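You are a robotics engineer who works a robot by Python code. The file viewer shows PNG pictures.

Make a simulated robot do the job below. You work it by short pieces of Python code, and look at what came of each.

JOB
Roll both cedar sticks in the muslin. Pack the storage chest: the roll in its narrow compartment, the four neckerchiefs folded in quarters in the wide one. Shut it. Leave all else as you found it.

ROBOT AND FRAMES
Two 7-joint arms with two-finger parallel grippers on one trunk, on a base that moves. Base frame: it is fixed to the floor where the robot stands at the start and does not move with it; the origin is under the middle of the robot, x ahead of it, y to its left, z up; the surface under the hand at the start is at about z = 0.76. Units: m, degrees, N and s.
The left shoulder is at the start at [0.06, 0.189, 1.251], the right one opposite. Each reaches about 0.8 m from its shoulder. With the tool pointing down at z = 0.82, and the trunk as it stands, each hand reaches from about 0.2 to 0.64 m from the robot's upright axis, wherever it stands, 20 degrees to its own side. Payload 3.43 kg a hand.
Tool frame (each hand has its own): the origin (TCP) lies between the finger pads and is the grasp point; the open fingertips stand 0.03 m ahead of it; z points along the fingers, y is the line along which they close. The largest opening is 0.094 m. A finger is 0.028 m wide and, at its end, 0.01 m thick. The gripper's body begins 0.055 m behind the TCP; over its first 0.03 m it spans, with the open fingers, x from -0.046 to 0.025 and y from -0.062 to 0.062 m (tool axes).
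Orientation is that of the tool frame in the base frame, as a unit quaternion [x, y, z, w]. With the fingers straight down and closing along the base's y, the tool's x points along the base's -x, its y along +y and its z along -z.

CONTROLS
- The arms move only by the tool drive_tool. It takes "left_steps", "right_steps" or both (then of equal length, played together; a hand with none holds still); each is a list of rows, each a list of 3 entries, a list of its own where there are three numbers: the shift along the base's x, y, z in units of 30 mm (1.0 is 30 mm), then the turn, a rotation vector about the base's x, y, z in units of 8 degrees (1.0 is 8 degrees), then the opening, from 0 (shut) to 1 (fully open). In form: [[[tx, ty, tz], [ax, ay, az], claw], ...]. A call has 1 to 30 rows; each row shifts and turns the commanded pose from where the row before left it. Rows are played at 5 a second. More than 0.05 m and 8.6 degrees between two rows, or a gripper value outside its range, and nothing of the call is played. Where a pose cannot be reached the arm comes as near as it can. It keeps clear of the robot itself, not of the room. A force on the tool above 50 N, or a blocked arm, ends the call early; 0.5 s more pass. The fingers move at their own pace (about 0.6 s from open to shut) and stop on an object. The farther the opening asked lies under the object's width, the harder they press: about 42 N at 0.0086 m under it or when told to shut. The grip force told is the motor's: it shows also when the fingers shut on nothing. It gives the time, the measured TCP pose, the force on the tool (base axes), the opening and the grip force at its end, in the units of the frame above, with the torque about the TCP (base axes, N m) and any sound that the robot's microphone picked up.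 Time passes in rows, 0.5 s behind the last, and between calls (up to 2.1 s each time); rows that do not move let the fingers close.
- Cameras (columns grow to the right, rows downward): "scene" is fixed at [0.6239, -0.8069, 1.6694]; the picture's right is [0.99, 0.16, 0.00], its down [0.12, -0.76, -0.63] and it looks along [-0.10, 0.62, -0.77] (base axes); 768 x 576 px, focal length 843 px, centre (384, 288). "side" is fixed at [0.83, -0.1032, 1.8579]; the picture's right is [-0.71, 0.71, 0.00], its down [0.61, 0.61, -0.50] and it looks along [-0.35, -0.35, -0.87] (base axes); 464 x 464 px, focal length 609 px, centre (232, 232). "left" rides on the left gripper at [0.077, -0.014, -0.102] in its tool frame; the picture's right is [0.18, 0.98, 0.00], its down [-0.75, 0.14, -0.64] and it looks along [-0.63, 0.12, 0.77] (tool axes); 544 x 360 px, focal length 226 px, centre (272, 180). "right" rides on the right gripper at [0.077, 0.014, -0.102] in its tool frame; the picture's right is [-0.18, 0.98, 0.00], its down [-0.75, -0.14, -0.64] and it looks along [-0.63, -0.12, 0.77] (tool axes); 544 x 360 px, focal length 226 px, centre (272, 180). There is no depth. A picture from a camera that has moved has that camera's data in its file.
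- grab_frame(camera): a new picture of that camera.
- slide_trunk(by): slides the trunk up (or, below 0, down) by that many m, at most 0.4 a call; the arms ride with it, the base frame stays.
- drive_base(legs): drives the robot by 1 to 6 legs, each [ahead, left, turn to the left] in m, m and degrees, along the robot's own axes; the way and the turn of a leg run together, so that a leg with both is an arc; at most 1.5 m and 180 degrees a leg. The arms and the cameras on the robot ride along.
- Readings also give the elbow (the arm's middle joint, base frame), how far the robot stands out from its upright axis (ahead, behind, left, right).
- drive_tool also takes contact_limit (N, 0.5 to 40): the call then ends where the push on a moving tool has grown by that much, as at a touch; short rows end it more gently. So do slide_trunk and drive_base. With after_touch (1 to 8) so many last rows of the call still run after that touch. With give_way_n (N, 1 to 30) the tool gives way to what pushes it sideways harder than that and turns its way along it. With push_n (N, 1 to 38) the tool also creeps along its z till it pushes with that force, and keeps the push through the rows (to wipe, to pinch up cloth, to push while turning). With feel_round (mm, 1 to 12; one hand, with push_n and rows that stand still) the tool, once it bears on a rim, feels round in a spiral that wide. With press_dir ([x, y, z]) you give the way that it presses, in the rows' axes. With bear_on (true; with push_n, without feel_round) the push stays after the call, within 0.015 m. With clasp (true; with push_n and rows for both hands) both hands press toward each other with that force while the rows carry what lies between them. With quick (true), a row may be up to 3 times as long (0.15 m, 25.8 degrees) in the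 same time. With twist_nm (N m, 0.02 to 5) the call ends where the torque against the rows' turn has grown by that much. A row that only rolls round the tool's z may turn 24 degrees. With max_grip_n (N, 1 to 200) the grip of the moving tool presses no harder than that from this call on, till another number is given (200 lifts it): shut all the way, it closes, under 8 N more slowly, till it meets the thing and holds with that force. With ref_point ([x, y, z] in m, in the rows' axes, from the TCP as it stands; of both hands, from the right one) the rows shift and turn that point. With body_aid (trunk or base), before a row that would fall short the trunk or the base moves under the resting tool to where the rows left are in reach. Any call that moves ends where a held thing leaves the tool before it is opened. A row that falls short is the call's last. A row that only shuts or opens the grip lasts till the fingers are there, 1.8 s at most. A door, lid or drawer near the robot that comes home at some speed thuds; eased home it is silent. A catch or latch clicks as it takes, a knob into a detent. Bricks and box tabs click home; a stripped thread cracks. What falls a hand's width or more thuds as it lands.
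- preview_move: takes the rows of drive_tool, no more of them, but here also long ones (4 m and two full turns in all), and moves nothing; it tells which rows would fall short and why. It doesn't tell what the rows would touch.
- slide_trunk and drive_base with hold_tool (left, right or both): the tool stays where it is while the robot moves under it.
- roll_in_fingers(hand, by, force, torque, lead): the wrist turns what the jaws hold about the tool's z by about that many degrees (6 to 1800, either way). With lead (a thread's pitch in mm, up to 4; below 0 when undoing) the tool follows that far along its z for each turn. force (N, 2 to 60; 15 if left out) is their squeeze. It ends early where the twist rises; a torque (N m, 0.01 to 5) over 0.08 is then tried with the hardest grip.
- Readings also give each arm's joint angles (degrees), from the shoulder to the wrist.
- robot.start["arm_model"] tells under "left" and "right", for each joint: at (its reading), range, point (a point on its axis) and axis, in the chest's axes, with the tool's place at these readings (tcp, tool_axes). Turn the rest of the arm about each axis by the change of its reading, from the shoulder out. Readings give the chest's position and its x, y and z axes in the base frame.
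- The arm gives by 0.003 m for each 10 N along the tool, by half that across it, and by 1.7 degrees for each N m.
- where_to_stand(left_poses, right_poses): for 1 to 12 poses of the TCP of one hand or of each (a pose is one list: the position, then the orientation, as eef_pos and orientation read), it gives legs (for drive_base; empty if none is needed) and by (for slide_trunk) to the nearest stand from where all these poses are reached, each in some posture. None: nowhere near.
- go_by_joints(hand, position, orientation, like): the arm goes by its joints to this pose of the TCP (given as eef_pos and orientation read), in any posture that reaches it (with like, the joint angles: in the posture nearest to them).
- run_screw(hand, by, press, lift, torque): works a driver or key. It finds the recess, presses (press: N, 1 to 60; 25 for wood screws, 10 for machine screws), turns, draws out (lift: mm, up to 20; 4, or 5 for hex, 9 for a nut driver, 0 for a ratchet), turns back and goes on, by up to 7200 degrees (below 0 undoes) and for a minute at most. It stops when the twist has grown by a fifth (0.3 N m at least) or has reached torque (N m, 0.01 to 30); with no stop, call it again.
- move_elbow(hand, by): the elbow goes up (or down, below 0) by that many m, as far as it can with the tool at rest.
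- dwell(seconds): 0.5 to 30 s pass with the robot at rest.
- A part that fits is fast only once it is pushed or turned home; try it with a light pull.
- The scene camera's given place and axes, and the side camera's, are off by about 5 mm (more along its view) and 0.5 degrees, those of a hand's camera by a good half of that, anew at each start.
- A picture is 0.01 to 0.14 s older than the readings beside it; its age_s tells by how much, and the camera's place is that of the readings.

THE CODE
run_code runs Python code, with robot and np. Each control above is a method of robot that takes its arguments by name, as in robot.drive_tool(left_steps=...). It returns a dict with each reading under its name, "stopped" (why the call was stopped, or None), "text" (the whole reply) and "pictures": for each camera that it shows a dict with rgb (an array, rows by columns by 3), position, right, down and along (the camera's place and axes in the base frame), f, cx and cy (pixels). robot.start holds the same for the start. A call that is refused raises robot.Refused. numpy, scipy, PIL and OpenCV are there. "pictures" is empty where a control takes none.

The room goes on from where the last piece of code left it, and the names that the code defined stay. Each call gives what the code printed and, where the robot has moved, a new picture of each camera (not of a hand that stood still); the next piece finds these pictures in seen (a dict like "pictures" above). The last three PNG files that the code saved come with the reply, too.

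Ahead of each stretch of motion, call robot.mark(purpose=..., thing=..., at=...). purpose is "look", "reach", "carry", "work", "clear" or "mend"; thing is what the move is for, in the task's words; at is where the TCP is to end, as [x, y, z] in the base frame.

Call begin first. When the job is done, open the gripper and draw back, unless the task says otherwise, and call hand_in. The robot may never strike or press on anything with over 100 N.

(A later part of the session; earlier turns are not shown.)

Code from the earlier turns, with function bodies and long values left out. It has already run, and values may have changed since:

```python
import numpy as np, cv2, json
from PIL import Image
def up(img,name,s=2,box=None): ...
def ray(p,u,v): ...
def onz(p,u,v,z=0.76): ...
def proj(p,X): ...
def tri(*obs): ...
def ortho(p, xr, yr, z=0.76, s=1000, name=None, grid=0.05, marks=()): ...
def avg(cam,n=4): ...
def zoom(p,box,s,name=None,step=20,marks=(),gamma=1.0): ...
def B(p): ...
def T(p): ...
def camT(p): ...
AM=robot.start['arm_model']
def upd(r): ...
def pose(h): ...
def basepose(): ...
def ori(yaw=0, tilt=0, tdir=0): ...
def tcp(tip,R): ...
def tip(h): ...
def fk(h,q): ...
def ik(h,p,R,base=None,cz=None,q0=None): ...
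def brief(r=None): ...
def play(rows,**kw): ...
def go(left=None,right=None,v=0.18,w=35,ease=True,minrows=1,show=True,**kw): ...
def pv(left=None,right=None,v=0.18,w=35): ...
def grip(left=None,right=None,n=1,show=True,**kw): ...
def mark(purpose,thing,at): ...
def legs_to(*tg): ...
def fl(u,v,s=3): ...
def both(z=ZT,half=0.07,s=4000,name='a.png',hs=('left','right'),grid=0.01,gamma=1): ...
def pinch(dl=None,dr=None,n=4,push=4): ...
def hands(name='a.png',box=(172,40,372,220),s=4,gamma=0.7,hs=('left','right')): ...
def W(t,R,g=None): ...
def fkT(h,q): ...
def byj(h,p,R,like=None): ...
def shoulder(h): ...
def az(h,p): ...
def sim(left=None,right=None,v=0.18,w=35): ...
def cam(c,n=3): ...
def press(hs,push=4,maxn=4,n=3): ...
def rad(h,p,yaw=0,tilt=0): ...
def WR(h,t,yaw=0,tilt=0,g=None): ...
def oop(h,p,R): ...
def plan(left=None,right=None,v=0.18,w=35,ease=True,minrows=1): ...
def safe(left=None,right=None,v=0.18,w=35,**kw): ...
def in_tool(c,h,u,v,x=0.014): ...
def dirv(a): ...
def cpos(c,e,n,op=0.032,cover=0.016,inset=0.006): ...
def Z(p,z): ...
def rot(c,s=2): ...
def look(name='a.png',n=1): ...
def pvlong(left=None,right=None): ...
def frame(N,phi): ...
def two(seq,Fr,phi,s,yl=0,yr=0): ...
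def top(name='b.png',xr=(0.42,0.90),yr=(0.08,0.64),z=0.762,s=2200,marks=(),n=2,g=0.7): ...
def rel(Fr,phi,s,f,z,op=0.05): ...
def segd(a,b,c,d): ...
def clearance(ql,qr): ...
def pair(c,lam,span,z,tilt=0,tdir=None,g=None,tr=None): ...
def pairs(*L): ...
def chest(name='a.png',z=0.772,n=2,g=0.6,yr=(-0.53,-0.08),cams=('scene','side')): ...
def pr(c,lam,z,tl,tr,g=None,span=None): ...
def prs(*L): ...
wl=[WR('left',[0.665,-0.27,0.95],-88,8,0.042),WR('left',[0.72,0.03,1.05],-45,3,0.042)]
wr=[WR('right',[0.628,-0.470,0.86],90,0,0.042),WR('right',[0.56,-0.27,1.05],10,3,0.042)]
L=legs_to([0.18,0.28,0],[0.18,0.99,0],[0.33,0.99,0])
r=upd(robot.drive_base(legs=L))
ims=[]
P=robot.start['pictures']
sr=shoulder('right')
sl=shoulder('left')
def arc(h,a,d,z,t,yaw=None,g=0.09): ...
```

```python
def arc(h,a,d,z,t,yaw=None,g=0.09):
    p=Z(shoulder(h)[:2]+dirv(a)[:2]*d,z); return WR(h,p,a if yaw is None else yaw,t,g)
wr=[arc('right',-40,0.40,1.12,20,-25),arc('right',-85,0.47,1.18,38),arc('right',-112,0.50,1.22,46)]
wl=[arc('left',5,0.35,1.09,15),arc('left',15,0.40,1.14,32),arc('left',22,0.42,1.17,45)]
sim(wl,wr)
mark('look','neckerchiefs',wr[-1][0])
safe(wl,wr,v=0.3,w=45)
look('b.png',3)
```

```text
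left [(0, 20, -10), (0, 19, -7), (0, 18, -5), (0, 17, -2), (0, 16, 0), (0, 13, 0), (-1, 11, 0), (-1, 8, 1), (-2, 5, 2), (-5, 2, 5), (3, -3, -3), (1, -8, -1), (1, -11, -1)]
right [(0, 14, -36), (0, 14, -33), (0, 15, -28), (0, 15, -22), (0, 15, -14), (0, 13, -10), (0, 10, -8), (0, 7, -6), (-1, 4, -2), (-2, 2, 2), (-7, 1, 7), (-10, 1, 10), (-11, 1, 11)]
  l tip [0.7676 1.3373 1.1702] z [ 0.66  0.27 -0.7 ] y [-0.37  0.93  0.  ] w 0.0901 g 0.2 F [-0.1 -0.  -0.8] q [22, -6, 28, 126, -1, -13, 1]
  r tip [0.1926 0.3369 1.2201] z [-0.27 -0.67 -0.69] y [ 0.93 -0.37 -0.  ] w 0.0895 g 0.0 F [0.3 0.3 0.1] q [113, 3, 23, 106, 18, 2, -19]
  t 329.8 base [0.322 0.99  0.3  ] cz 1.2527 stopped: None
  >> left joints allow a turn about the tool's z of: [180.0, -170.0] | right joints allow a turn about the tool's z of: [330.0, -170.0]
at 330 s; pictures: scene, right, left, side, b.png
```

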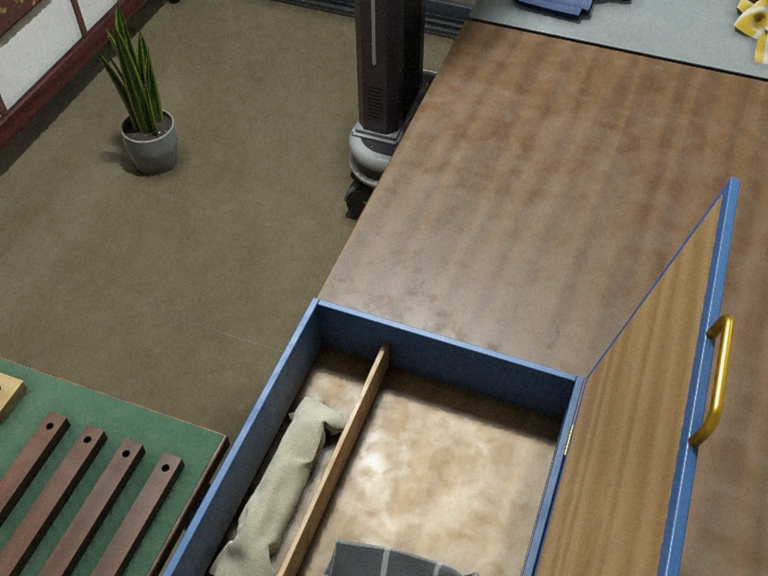

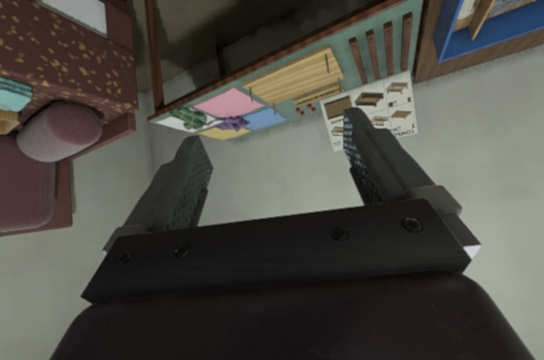

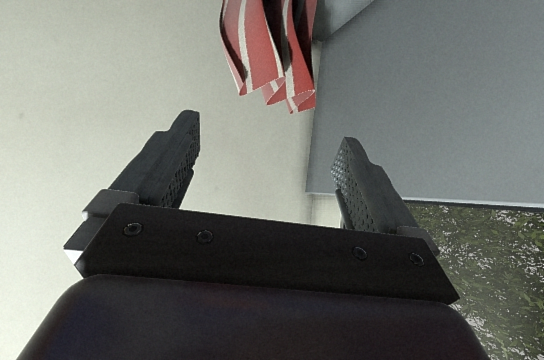

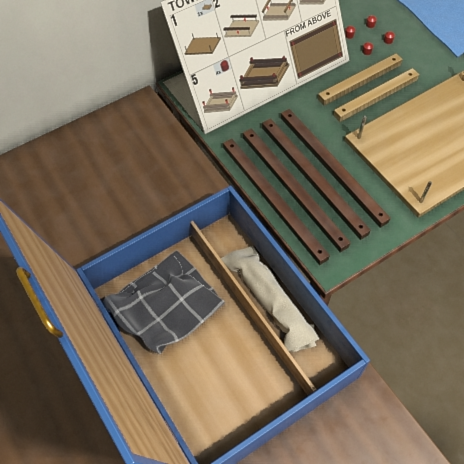

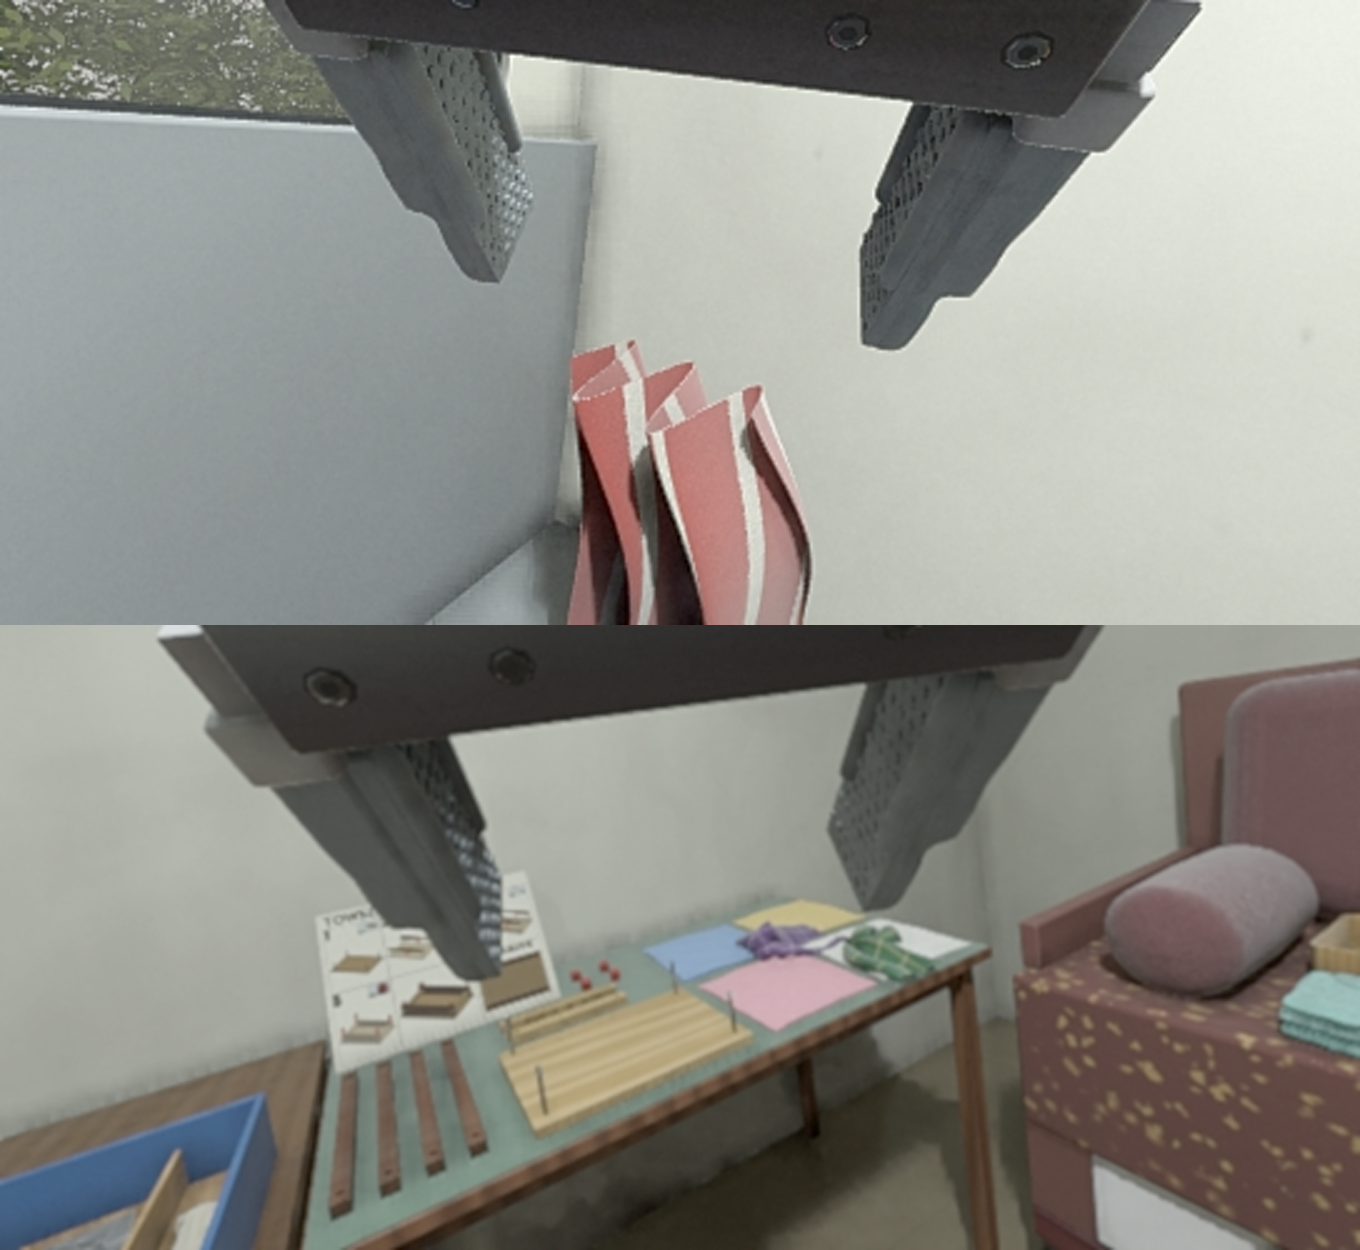

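```python
CR=cam('right',3)
wr=[arc('right',-85,0.45,1.16,33),arc('right',-35,0.38,1.08,12,-20),WR('right',[0.70,0.91,1.0],20,0,0.08)]
wl=[arc('left',15,0.40,1.13,32),arc('left',0,0.35,1.07,12),WR('left',[0.71,1.11,1.0],-10,0,0.08)]
mark('reach','orange neckerchief',[0.57,1.35,1.03])
safe(wl,wr,v=0.3,w=45,show=False)
r=upd(robot.drive_base(legs=legs_to([0.18,1.23,0]))); brief(r)
ims=[]
for h in ('left','right'):
    c=cam(h); c['rgb']=(255*(c['rgb']/255.)**0.7).astype(np.uint8)
    ims.append(ortho(c,(0.48,0.80),(1.08,1.44),z=0.77,s=2400,grid=0.05))
Image.fromarray(np.hstack(ims)).save('a.png')
look('b.png',3)
ortho(CR,(-0.8,0.1),(-1.0,-0.2),z=0.76,s=1100,grid=0.1,name='c.png');
```

```text
l tip [0.5675 1.345  1.0006] z [-0. -0. -1.] y [ 0.17  0.99 -0.  ] w 0.0811 g 0.0 F [ 0.3 -0.3  0. ] q [-12, 22, 29, 108, 1, 21, 2]
  r tip [0.5572 1.1455 1.0001] z [-0.   -0.01 -1.  ] y [-0.34  0.94 -0.01] w 0.0804 g 0.1 F [0.1 0.3 0. ] q [-19, 27, 20, 114, -1, 19, 0]
  t 338.5 base [0.181 1.229 0.1  ] cz 1.2564 stopped: None
at 338 s; pictures: scene, right, left, side, a.png, b.png, c.png
```

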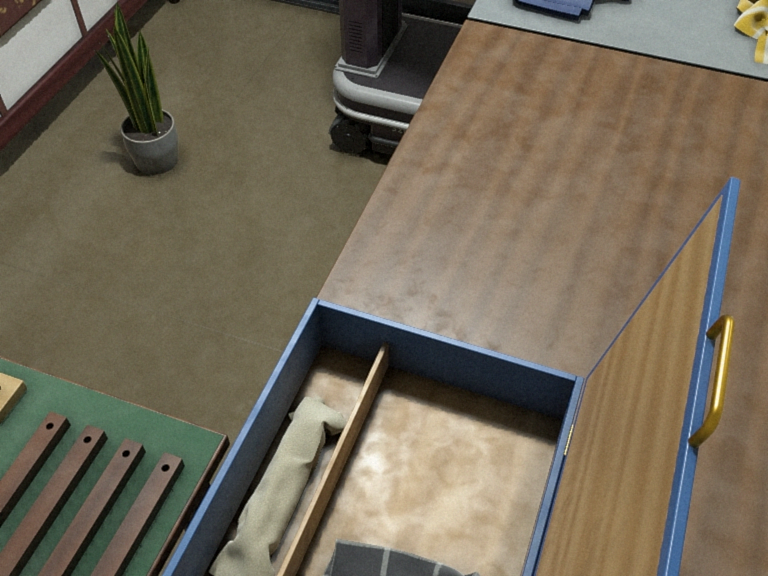

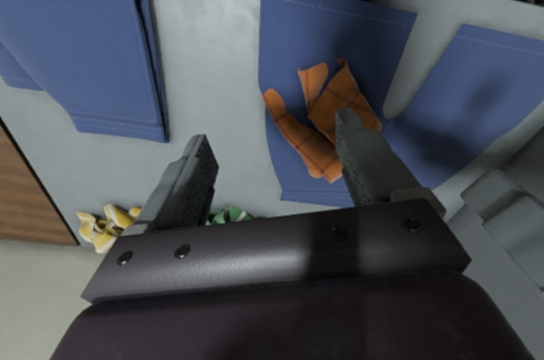

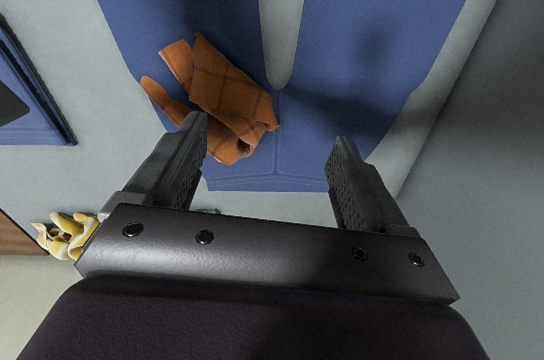

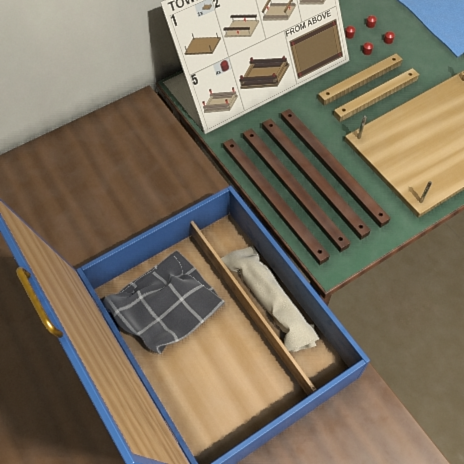

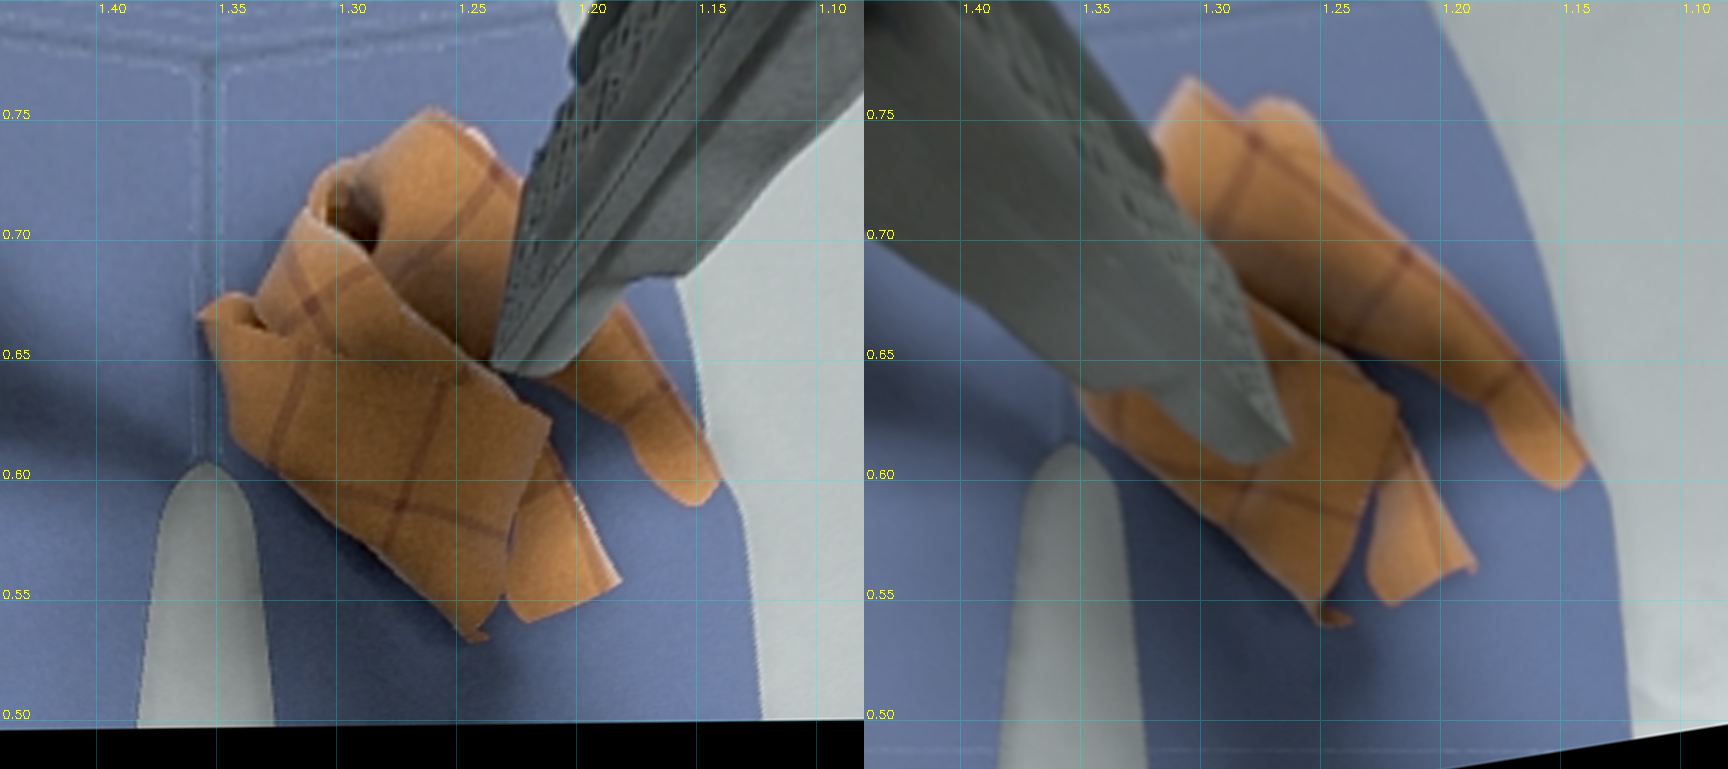

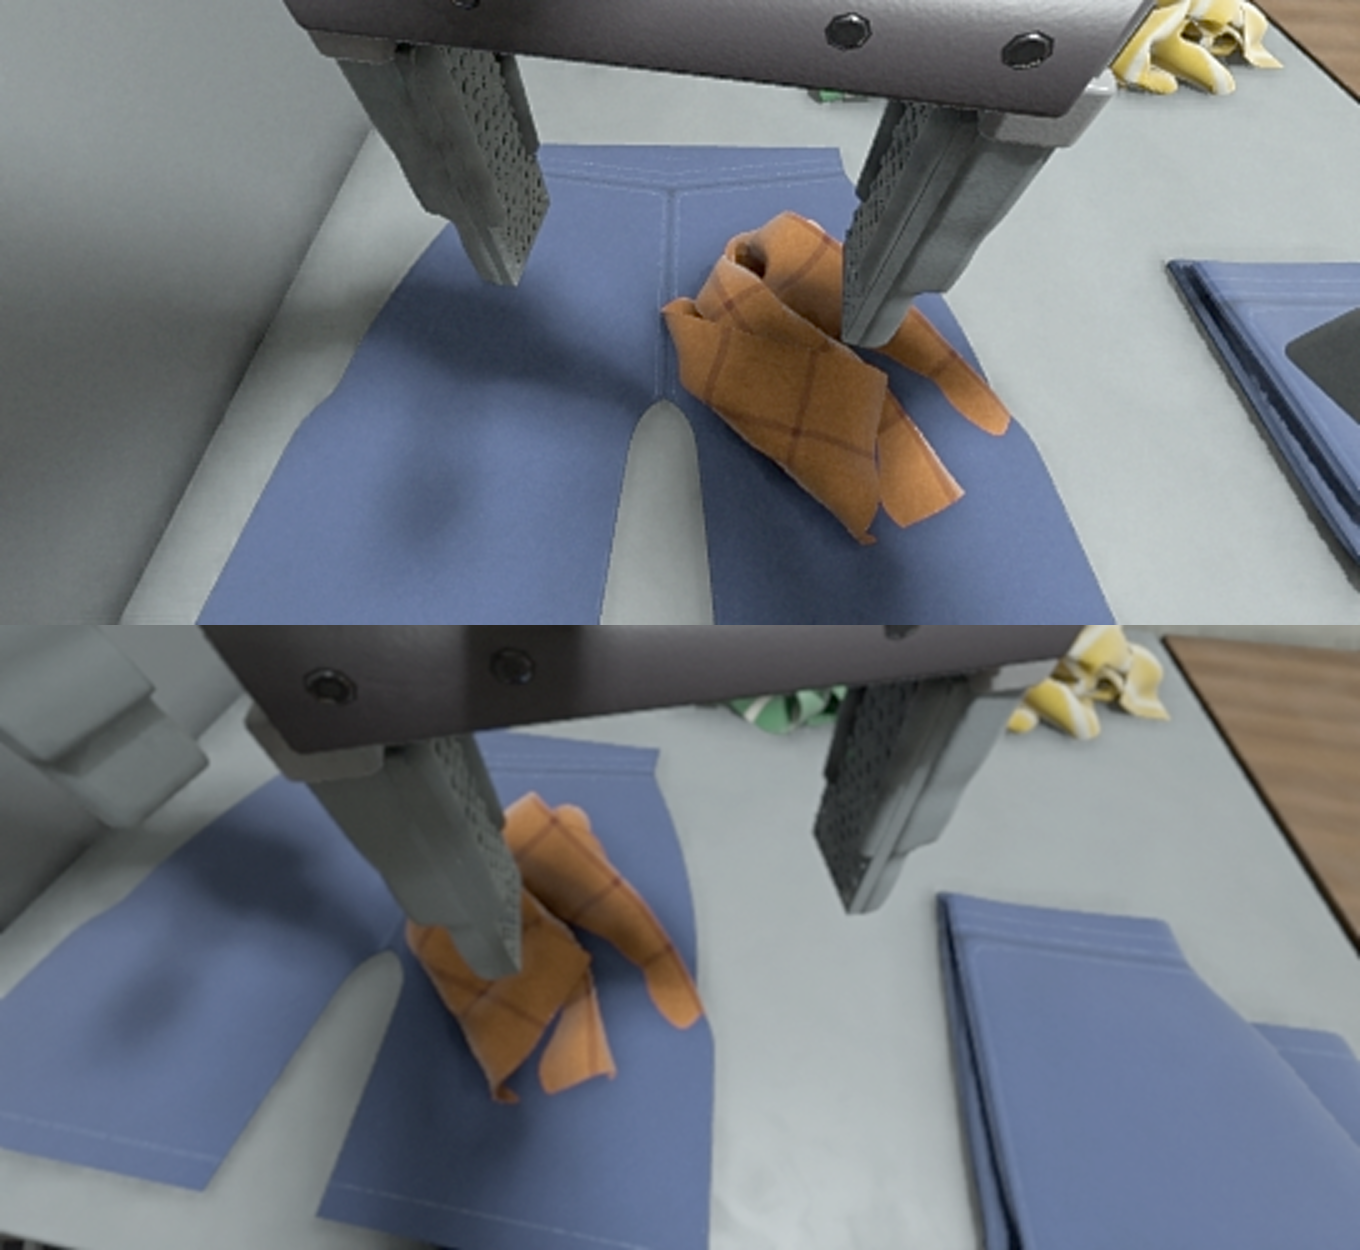

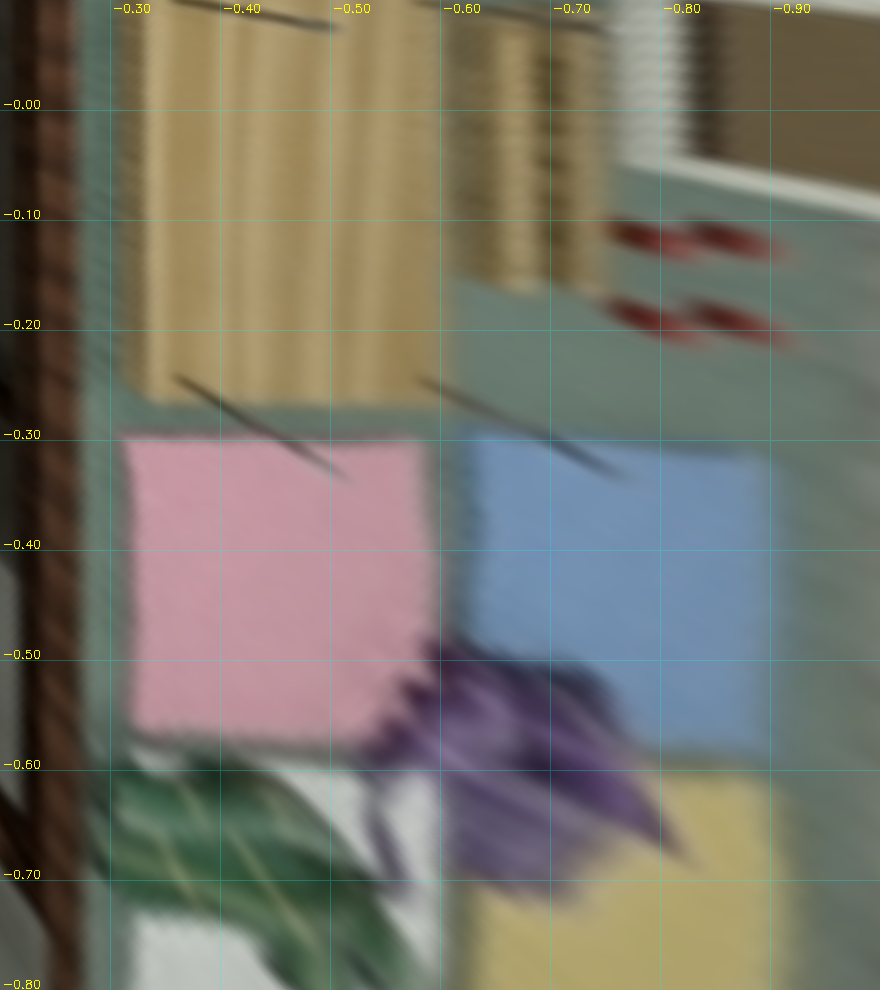

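```python
cl=cam('left'); cr=cam('right')
def opx(c,u,v,z): return proj(c,np.array([u,v,z]))
def tri2(cl,a,cr,b,z=0.77): return tri((cl,*opx(cl,*a,z)),(cr,*opx(cr,*b,z)))
print(tri2(cl,(0.624,1.211),cr,(0.633,1.218)), tri2(cl,(0.558,1.181),cr,(0.565,1.186)), tri2(cl,(0.5775,1.231),cr,(0.583,1.236)),tri2(cl,(0.60,1.141),cr,(0.606,1.139)))
mark('reach','orange neckerchief',[0.596,1.228,0.80])
safe([WR('left',[0.56,1.42,0.97],-25,0,0.06)],[WR('right',[0.59,1.205,0.85],74,0,0.06)],v=0.2,w=45)
ims=[]
for h in ('left','right'):
    c=cam(h); c['rgb']=(255*(c['rgb']/255.)**0.6).astype(np.uint8)
    ims.append(ortho(c,(0.50,0.76),(1.12,1.38),z=0.775,s=3200,grid=0.05))
Image.fromarray(np.hstack(ims)).save('a.png')
hands('b.png',box=(122,0,422,220),s=4,gamma=0.5,hs=('right',))
```

```text
(array([0.6233, 1.215 , 0.783 ]), [0.0039, 0.0039]) (array([0.5595, 1.1848, 0.7796]), [0.0032, 0.0032]) (array([0.5779, 1.2335, 0.779 ]), [0.0025, 0.0025]) (array([0.6036, 1.1392, 0.7681]), [0.0029, 0.0029])
  l tip [0.5608 1.4198 0.9696] z [ 0. -0. -1.] y [ 0.42  0.91 -0.  ] w 0.0598 g 0.0 F [ 0.2 -0.6 -0.1] q [1, 24, 32, 109, 0, 14, -26]
  r tip [0.5898 1.2044 0.8501] z [-0. -0. -1.] y [-0.96  0.28  0.  ] w 0.0615 g 0.1 F [0.1 0.3 0. ] q [-26, 56, 22, 90, 0, 12, -48]
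  t 340.7 base [0.181 1.229 0.1  ] cz 1.2567 stopped: None
  >> left joints allow a turn about the tool's z of: [140.0, -190.0] | right joints allow a turn about the tool's z of: [220.0, -120.0]
at 341 s; pictures: scene, right, left, side, a.png, b.png
```

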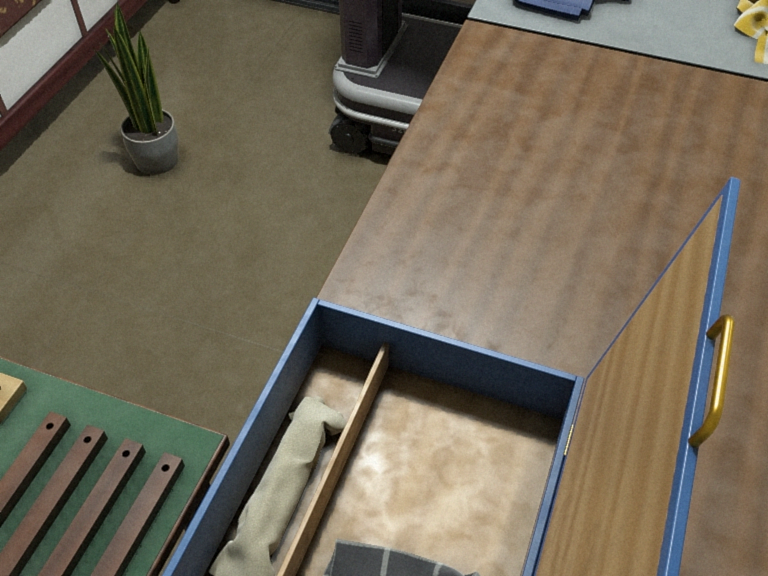

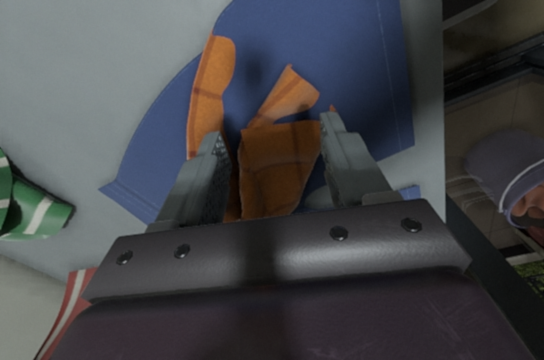

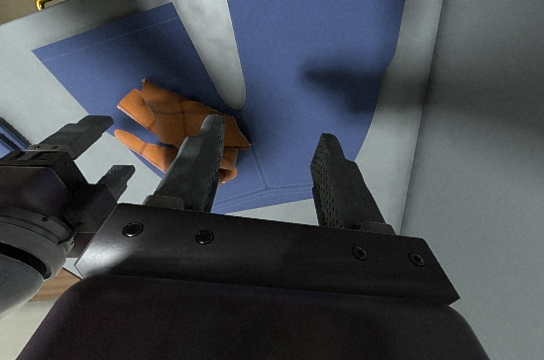

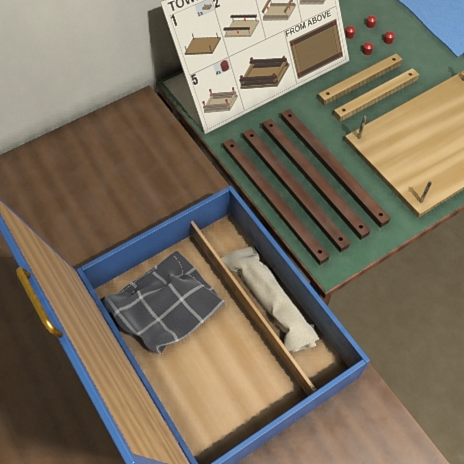

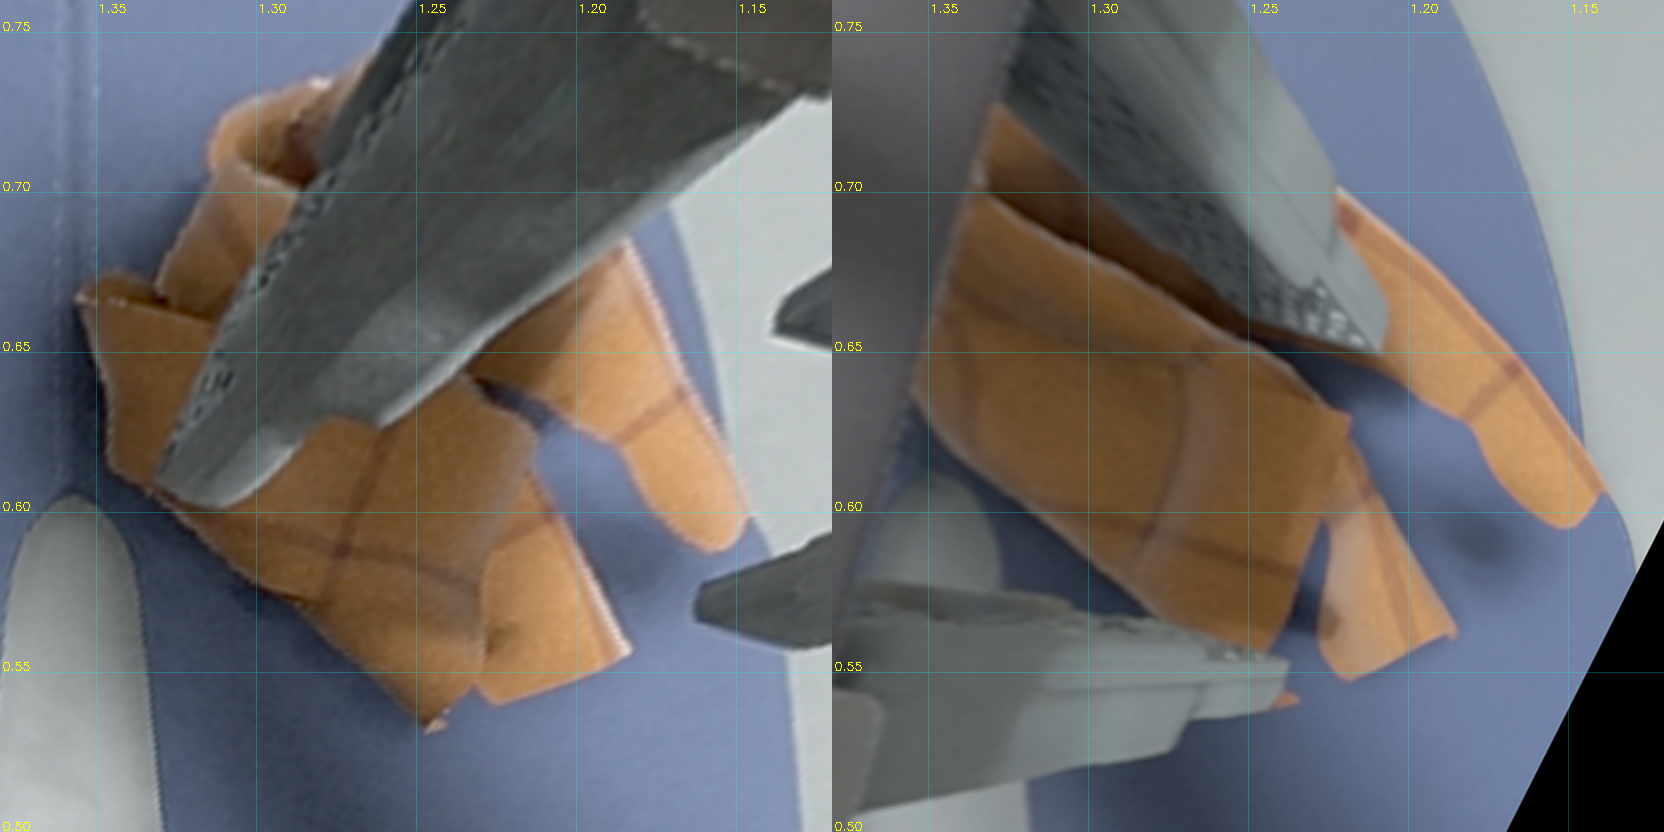

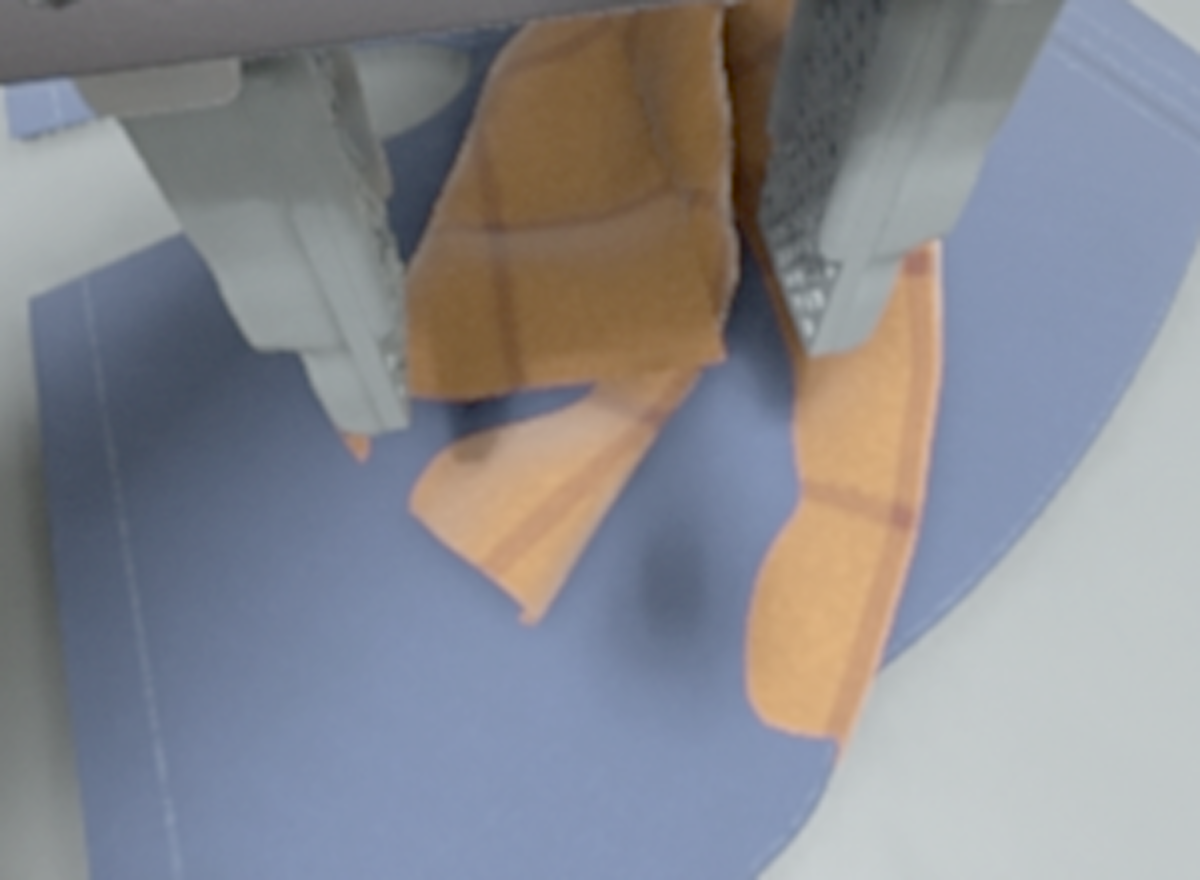

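```python
safe(None,[WR('right',[0.601,1.233,0.80],73,0,0.04),WR('right',[0.602,1.234,0.776],73,0,0.04)],v=[0.1,0.05])
hands('b.png',box=(122,0,422,220),s=3,gamma=0.5,hs=('right',))
press(['right'],push=8)
hands('c.png',box=(122,0,422,220),s=3,gamma=0.5,hs=('right',))
```

```text
l tip [0.5611 1.4199 0.9695] z [ 0. -0. -1.] y [ 0.42  0.91 -0.  ] w 0.0598 g 0.0 F [ 0.3 -0.4 -0.1] q [1, 24, 32, 109, 0, 14, -26]
  r tip [0.6024 1.2341 0.7762] z [ 0.    0.01 -1.  ] y [-0.96  0.29  0.  ] w 0.0405 g 0.1 F [0.2 0.4 0.2] q [-28, 72, 20, 74, 1, 14, -46]
  t 342.4 base [0.181 1.229 0.1  ] cz 1.2567 stopped: None
  >> right joints allow a turn about the tool's z of: [210.0, -120.0]
  press [np.float64(0.2)] [np.float64(0.7687)]
  press [np.float64(6.0)] [np.float64(0.7644)]
at 344 s; pictures: scene, right, side, b.png, c.png
```

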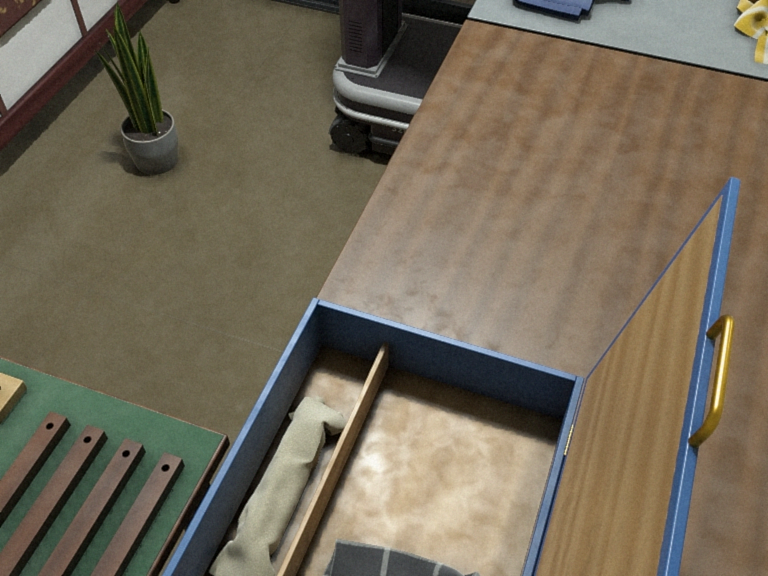

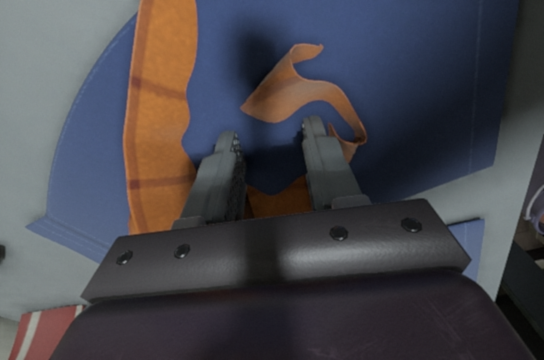

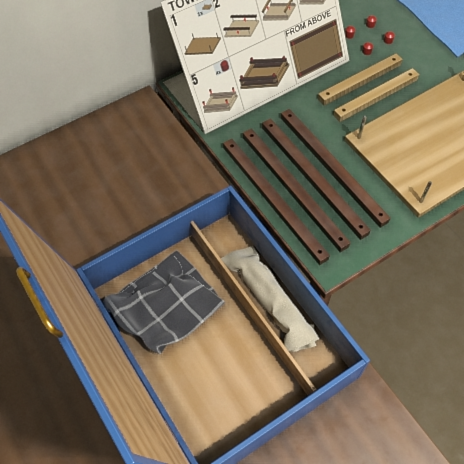

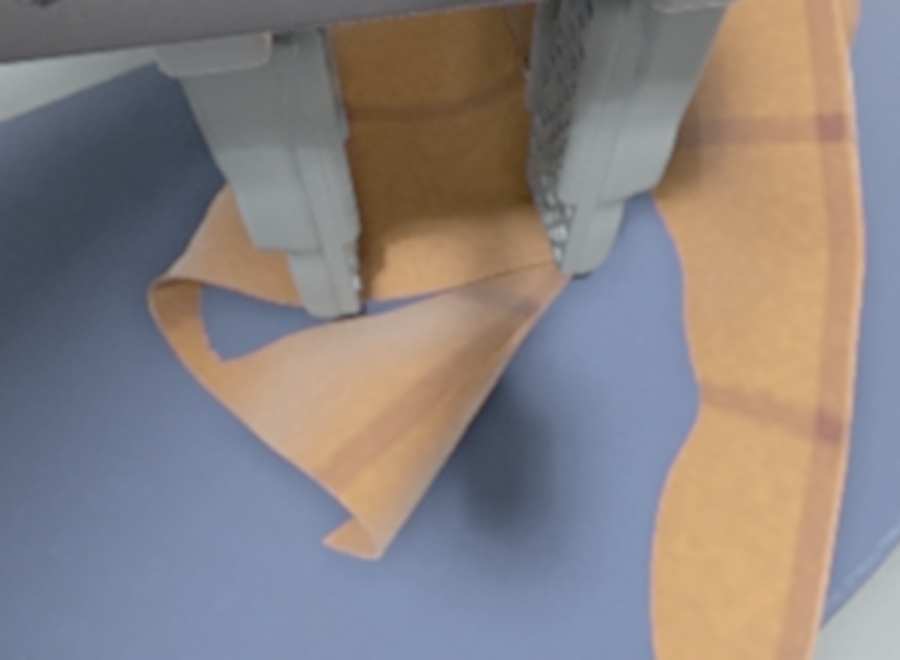

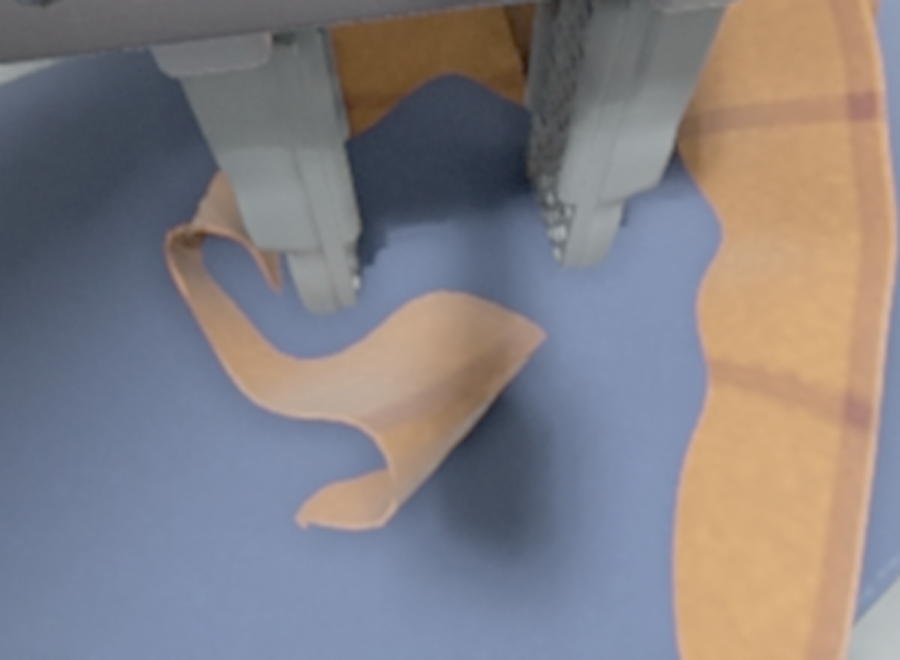

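```python
r=pinch(None,np.zeros(3),push=8)
mark('carry','orange neckerchief',[0.59,1.20,0.90])
safe(None,[WR('right',[0.598,1.225,0.82],68,0),WR('right',[0.59,1.20,0.87],55,0)],v=0.1)
hands('b.png',box=(72,0,472,240),s=2.2,gamma=0.5)
```

```text
l tip [0.5608 1.42   0.9697] z [ 0. -0. -1.] y [ 0.42  0.91 -0.  ] w 0.0598 g 0.1 F [ 0.2 -0.4 -0.1] q [1, 24, 32, 109, 0, 14, -26]
  r tip [0.6037 1.2344 0.7645] z [ 0.  0. -1.] y [-0.96  0.29 -0.  ] w 0.0023 g 10.0 F [-0.8  1.4  7.2] q [-28, 74, 19, 72, 0, 14, -45]
  t 351.3 base [0.181 1.229 0.1  ] cz 1.2567 stopped: None
  >> right joints allow a turn about the tool's z of: [210.0, -120.0]
  l tip [0.5612 1.4198 0.9696] z [ 0. -0. -1.] y [ 0.42  0.91 -0.  ] w 0.0598 g 0.1 F [ 0.2 -0.3  0. ] q [1, 24, 32, 109, 0, 14, -26]
  r tip [0.5889 1.1993 0.8666] z [-0. -0. -1.] y [-0.82  0.57  0.  ] w 0.0023 g 9.8 F [0.1 0.2 0. ] q [-25, 52, 23, 92, 0, 13, -30]
  t 353.2 base [0.181 1.229 0.1  ] cz 1.2567 stopped: None
  >> right joints allow a turn about the tool's z of: [200.0, -140.0]
at 353 s; pictures: scene, right, side, b.png
```

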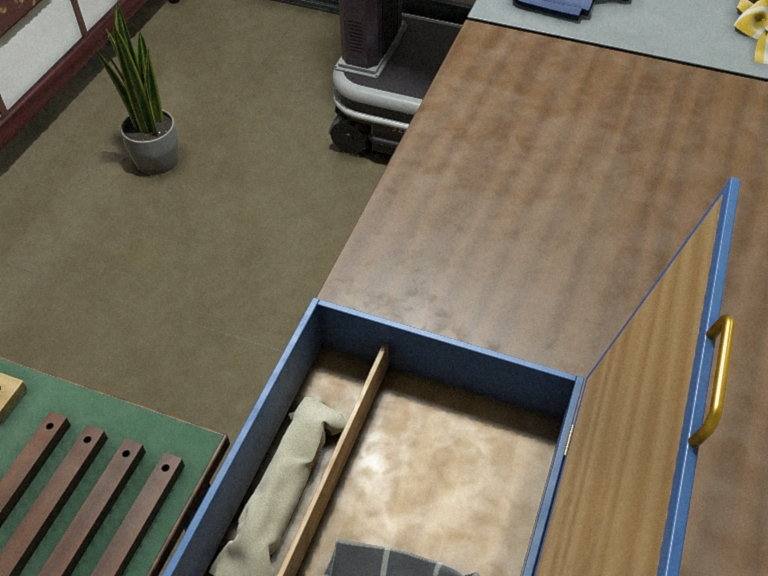

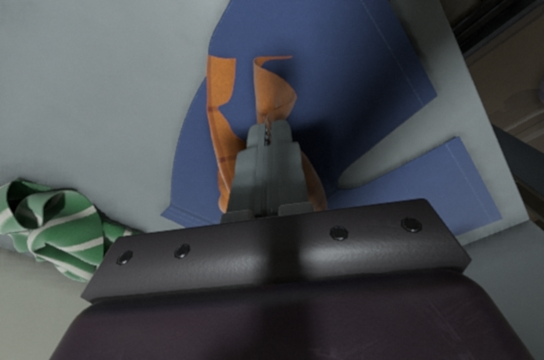

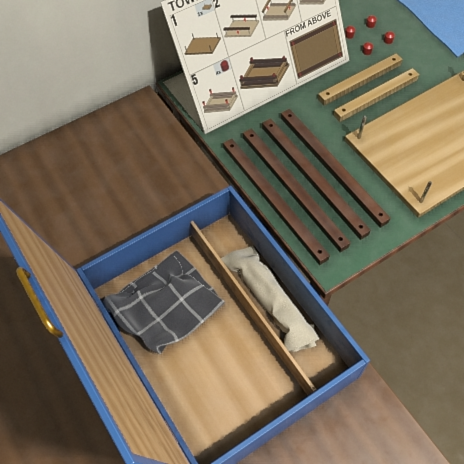

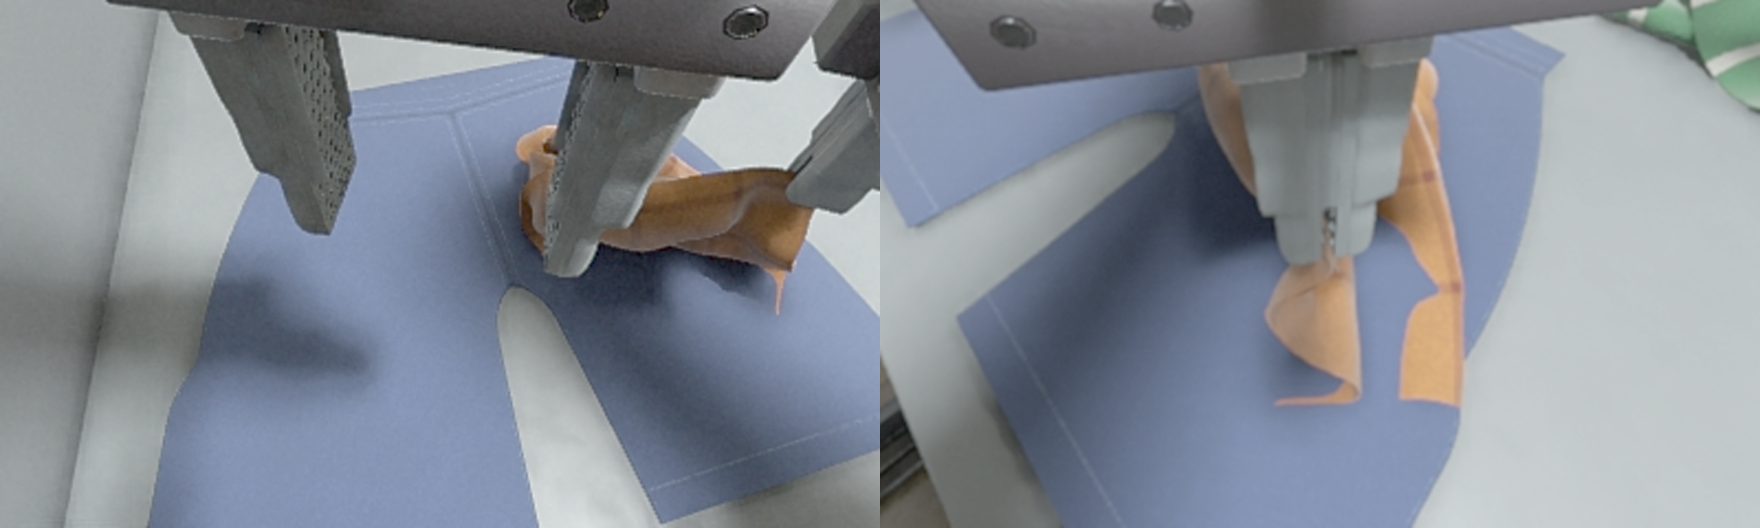

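```python
mark('carry','orange neckerchief',[0.62,0.33,1.27])
wl=[WR('left',[0.56,1.43,1.02],-30,3,0.06),WR('left',[0.55,1.47,1.08],-60,8,0.06)]
wr=[WR('right',[0.60,1.20,1.05],45,8),WR('right',[0.62,1.20,1.26],35,25)]
sim(wl,wr)
safe(wl,wr,v=0.22,w=40,show=False)
r=upd(robot.drive_base(legs=legs_to([0.19,0.33,0]))); brief(r)
c2=cam('scene',2); zoom(c2,(380,0,700,260),3.5,gamma=0.6,name='b.png')
look('a.png')
```

```text
left [(0, 15, -27), (0, 16, -30), (0, 18, -34), (0, 18, -46), (0, 19, -59), (0, 20, -69)]
right [(1, 14, -29), (0, 17, -25), (0, 23, -21), (0, 27, -18), (0, 32, -15), (0, 37, -13)]
  l tip [0.5599 0.5679 1.0798] z [ 0.14  0.03 -0.99] y [0.86 0.49 0.13] w 0.0598 g 0.1 F [-0.  -0.5 -0.4] q [10, 4, 26, 122, -1, 20, -69]
  r tip [0.6286 0.298  1.2602] z [ 0.39  0.16 -0.91] y [-0.55  0.83 -0.09] w 0.0023 g 9.3 F [0.1 0.2 0.1] q [-23, 0, 7, 111, -1, 37, -11]
  t 360.7 base [ 0.19   0.325 -0.1  ] cz 1.2567 stopped: None
at 362 s; pictures: scene, right, left, side, b.png, a.png
```

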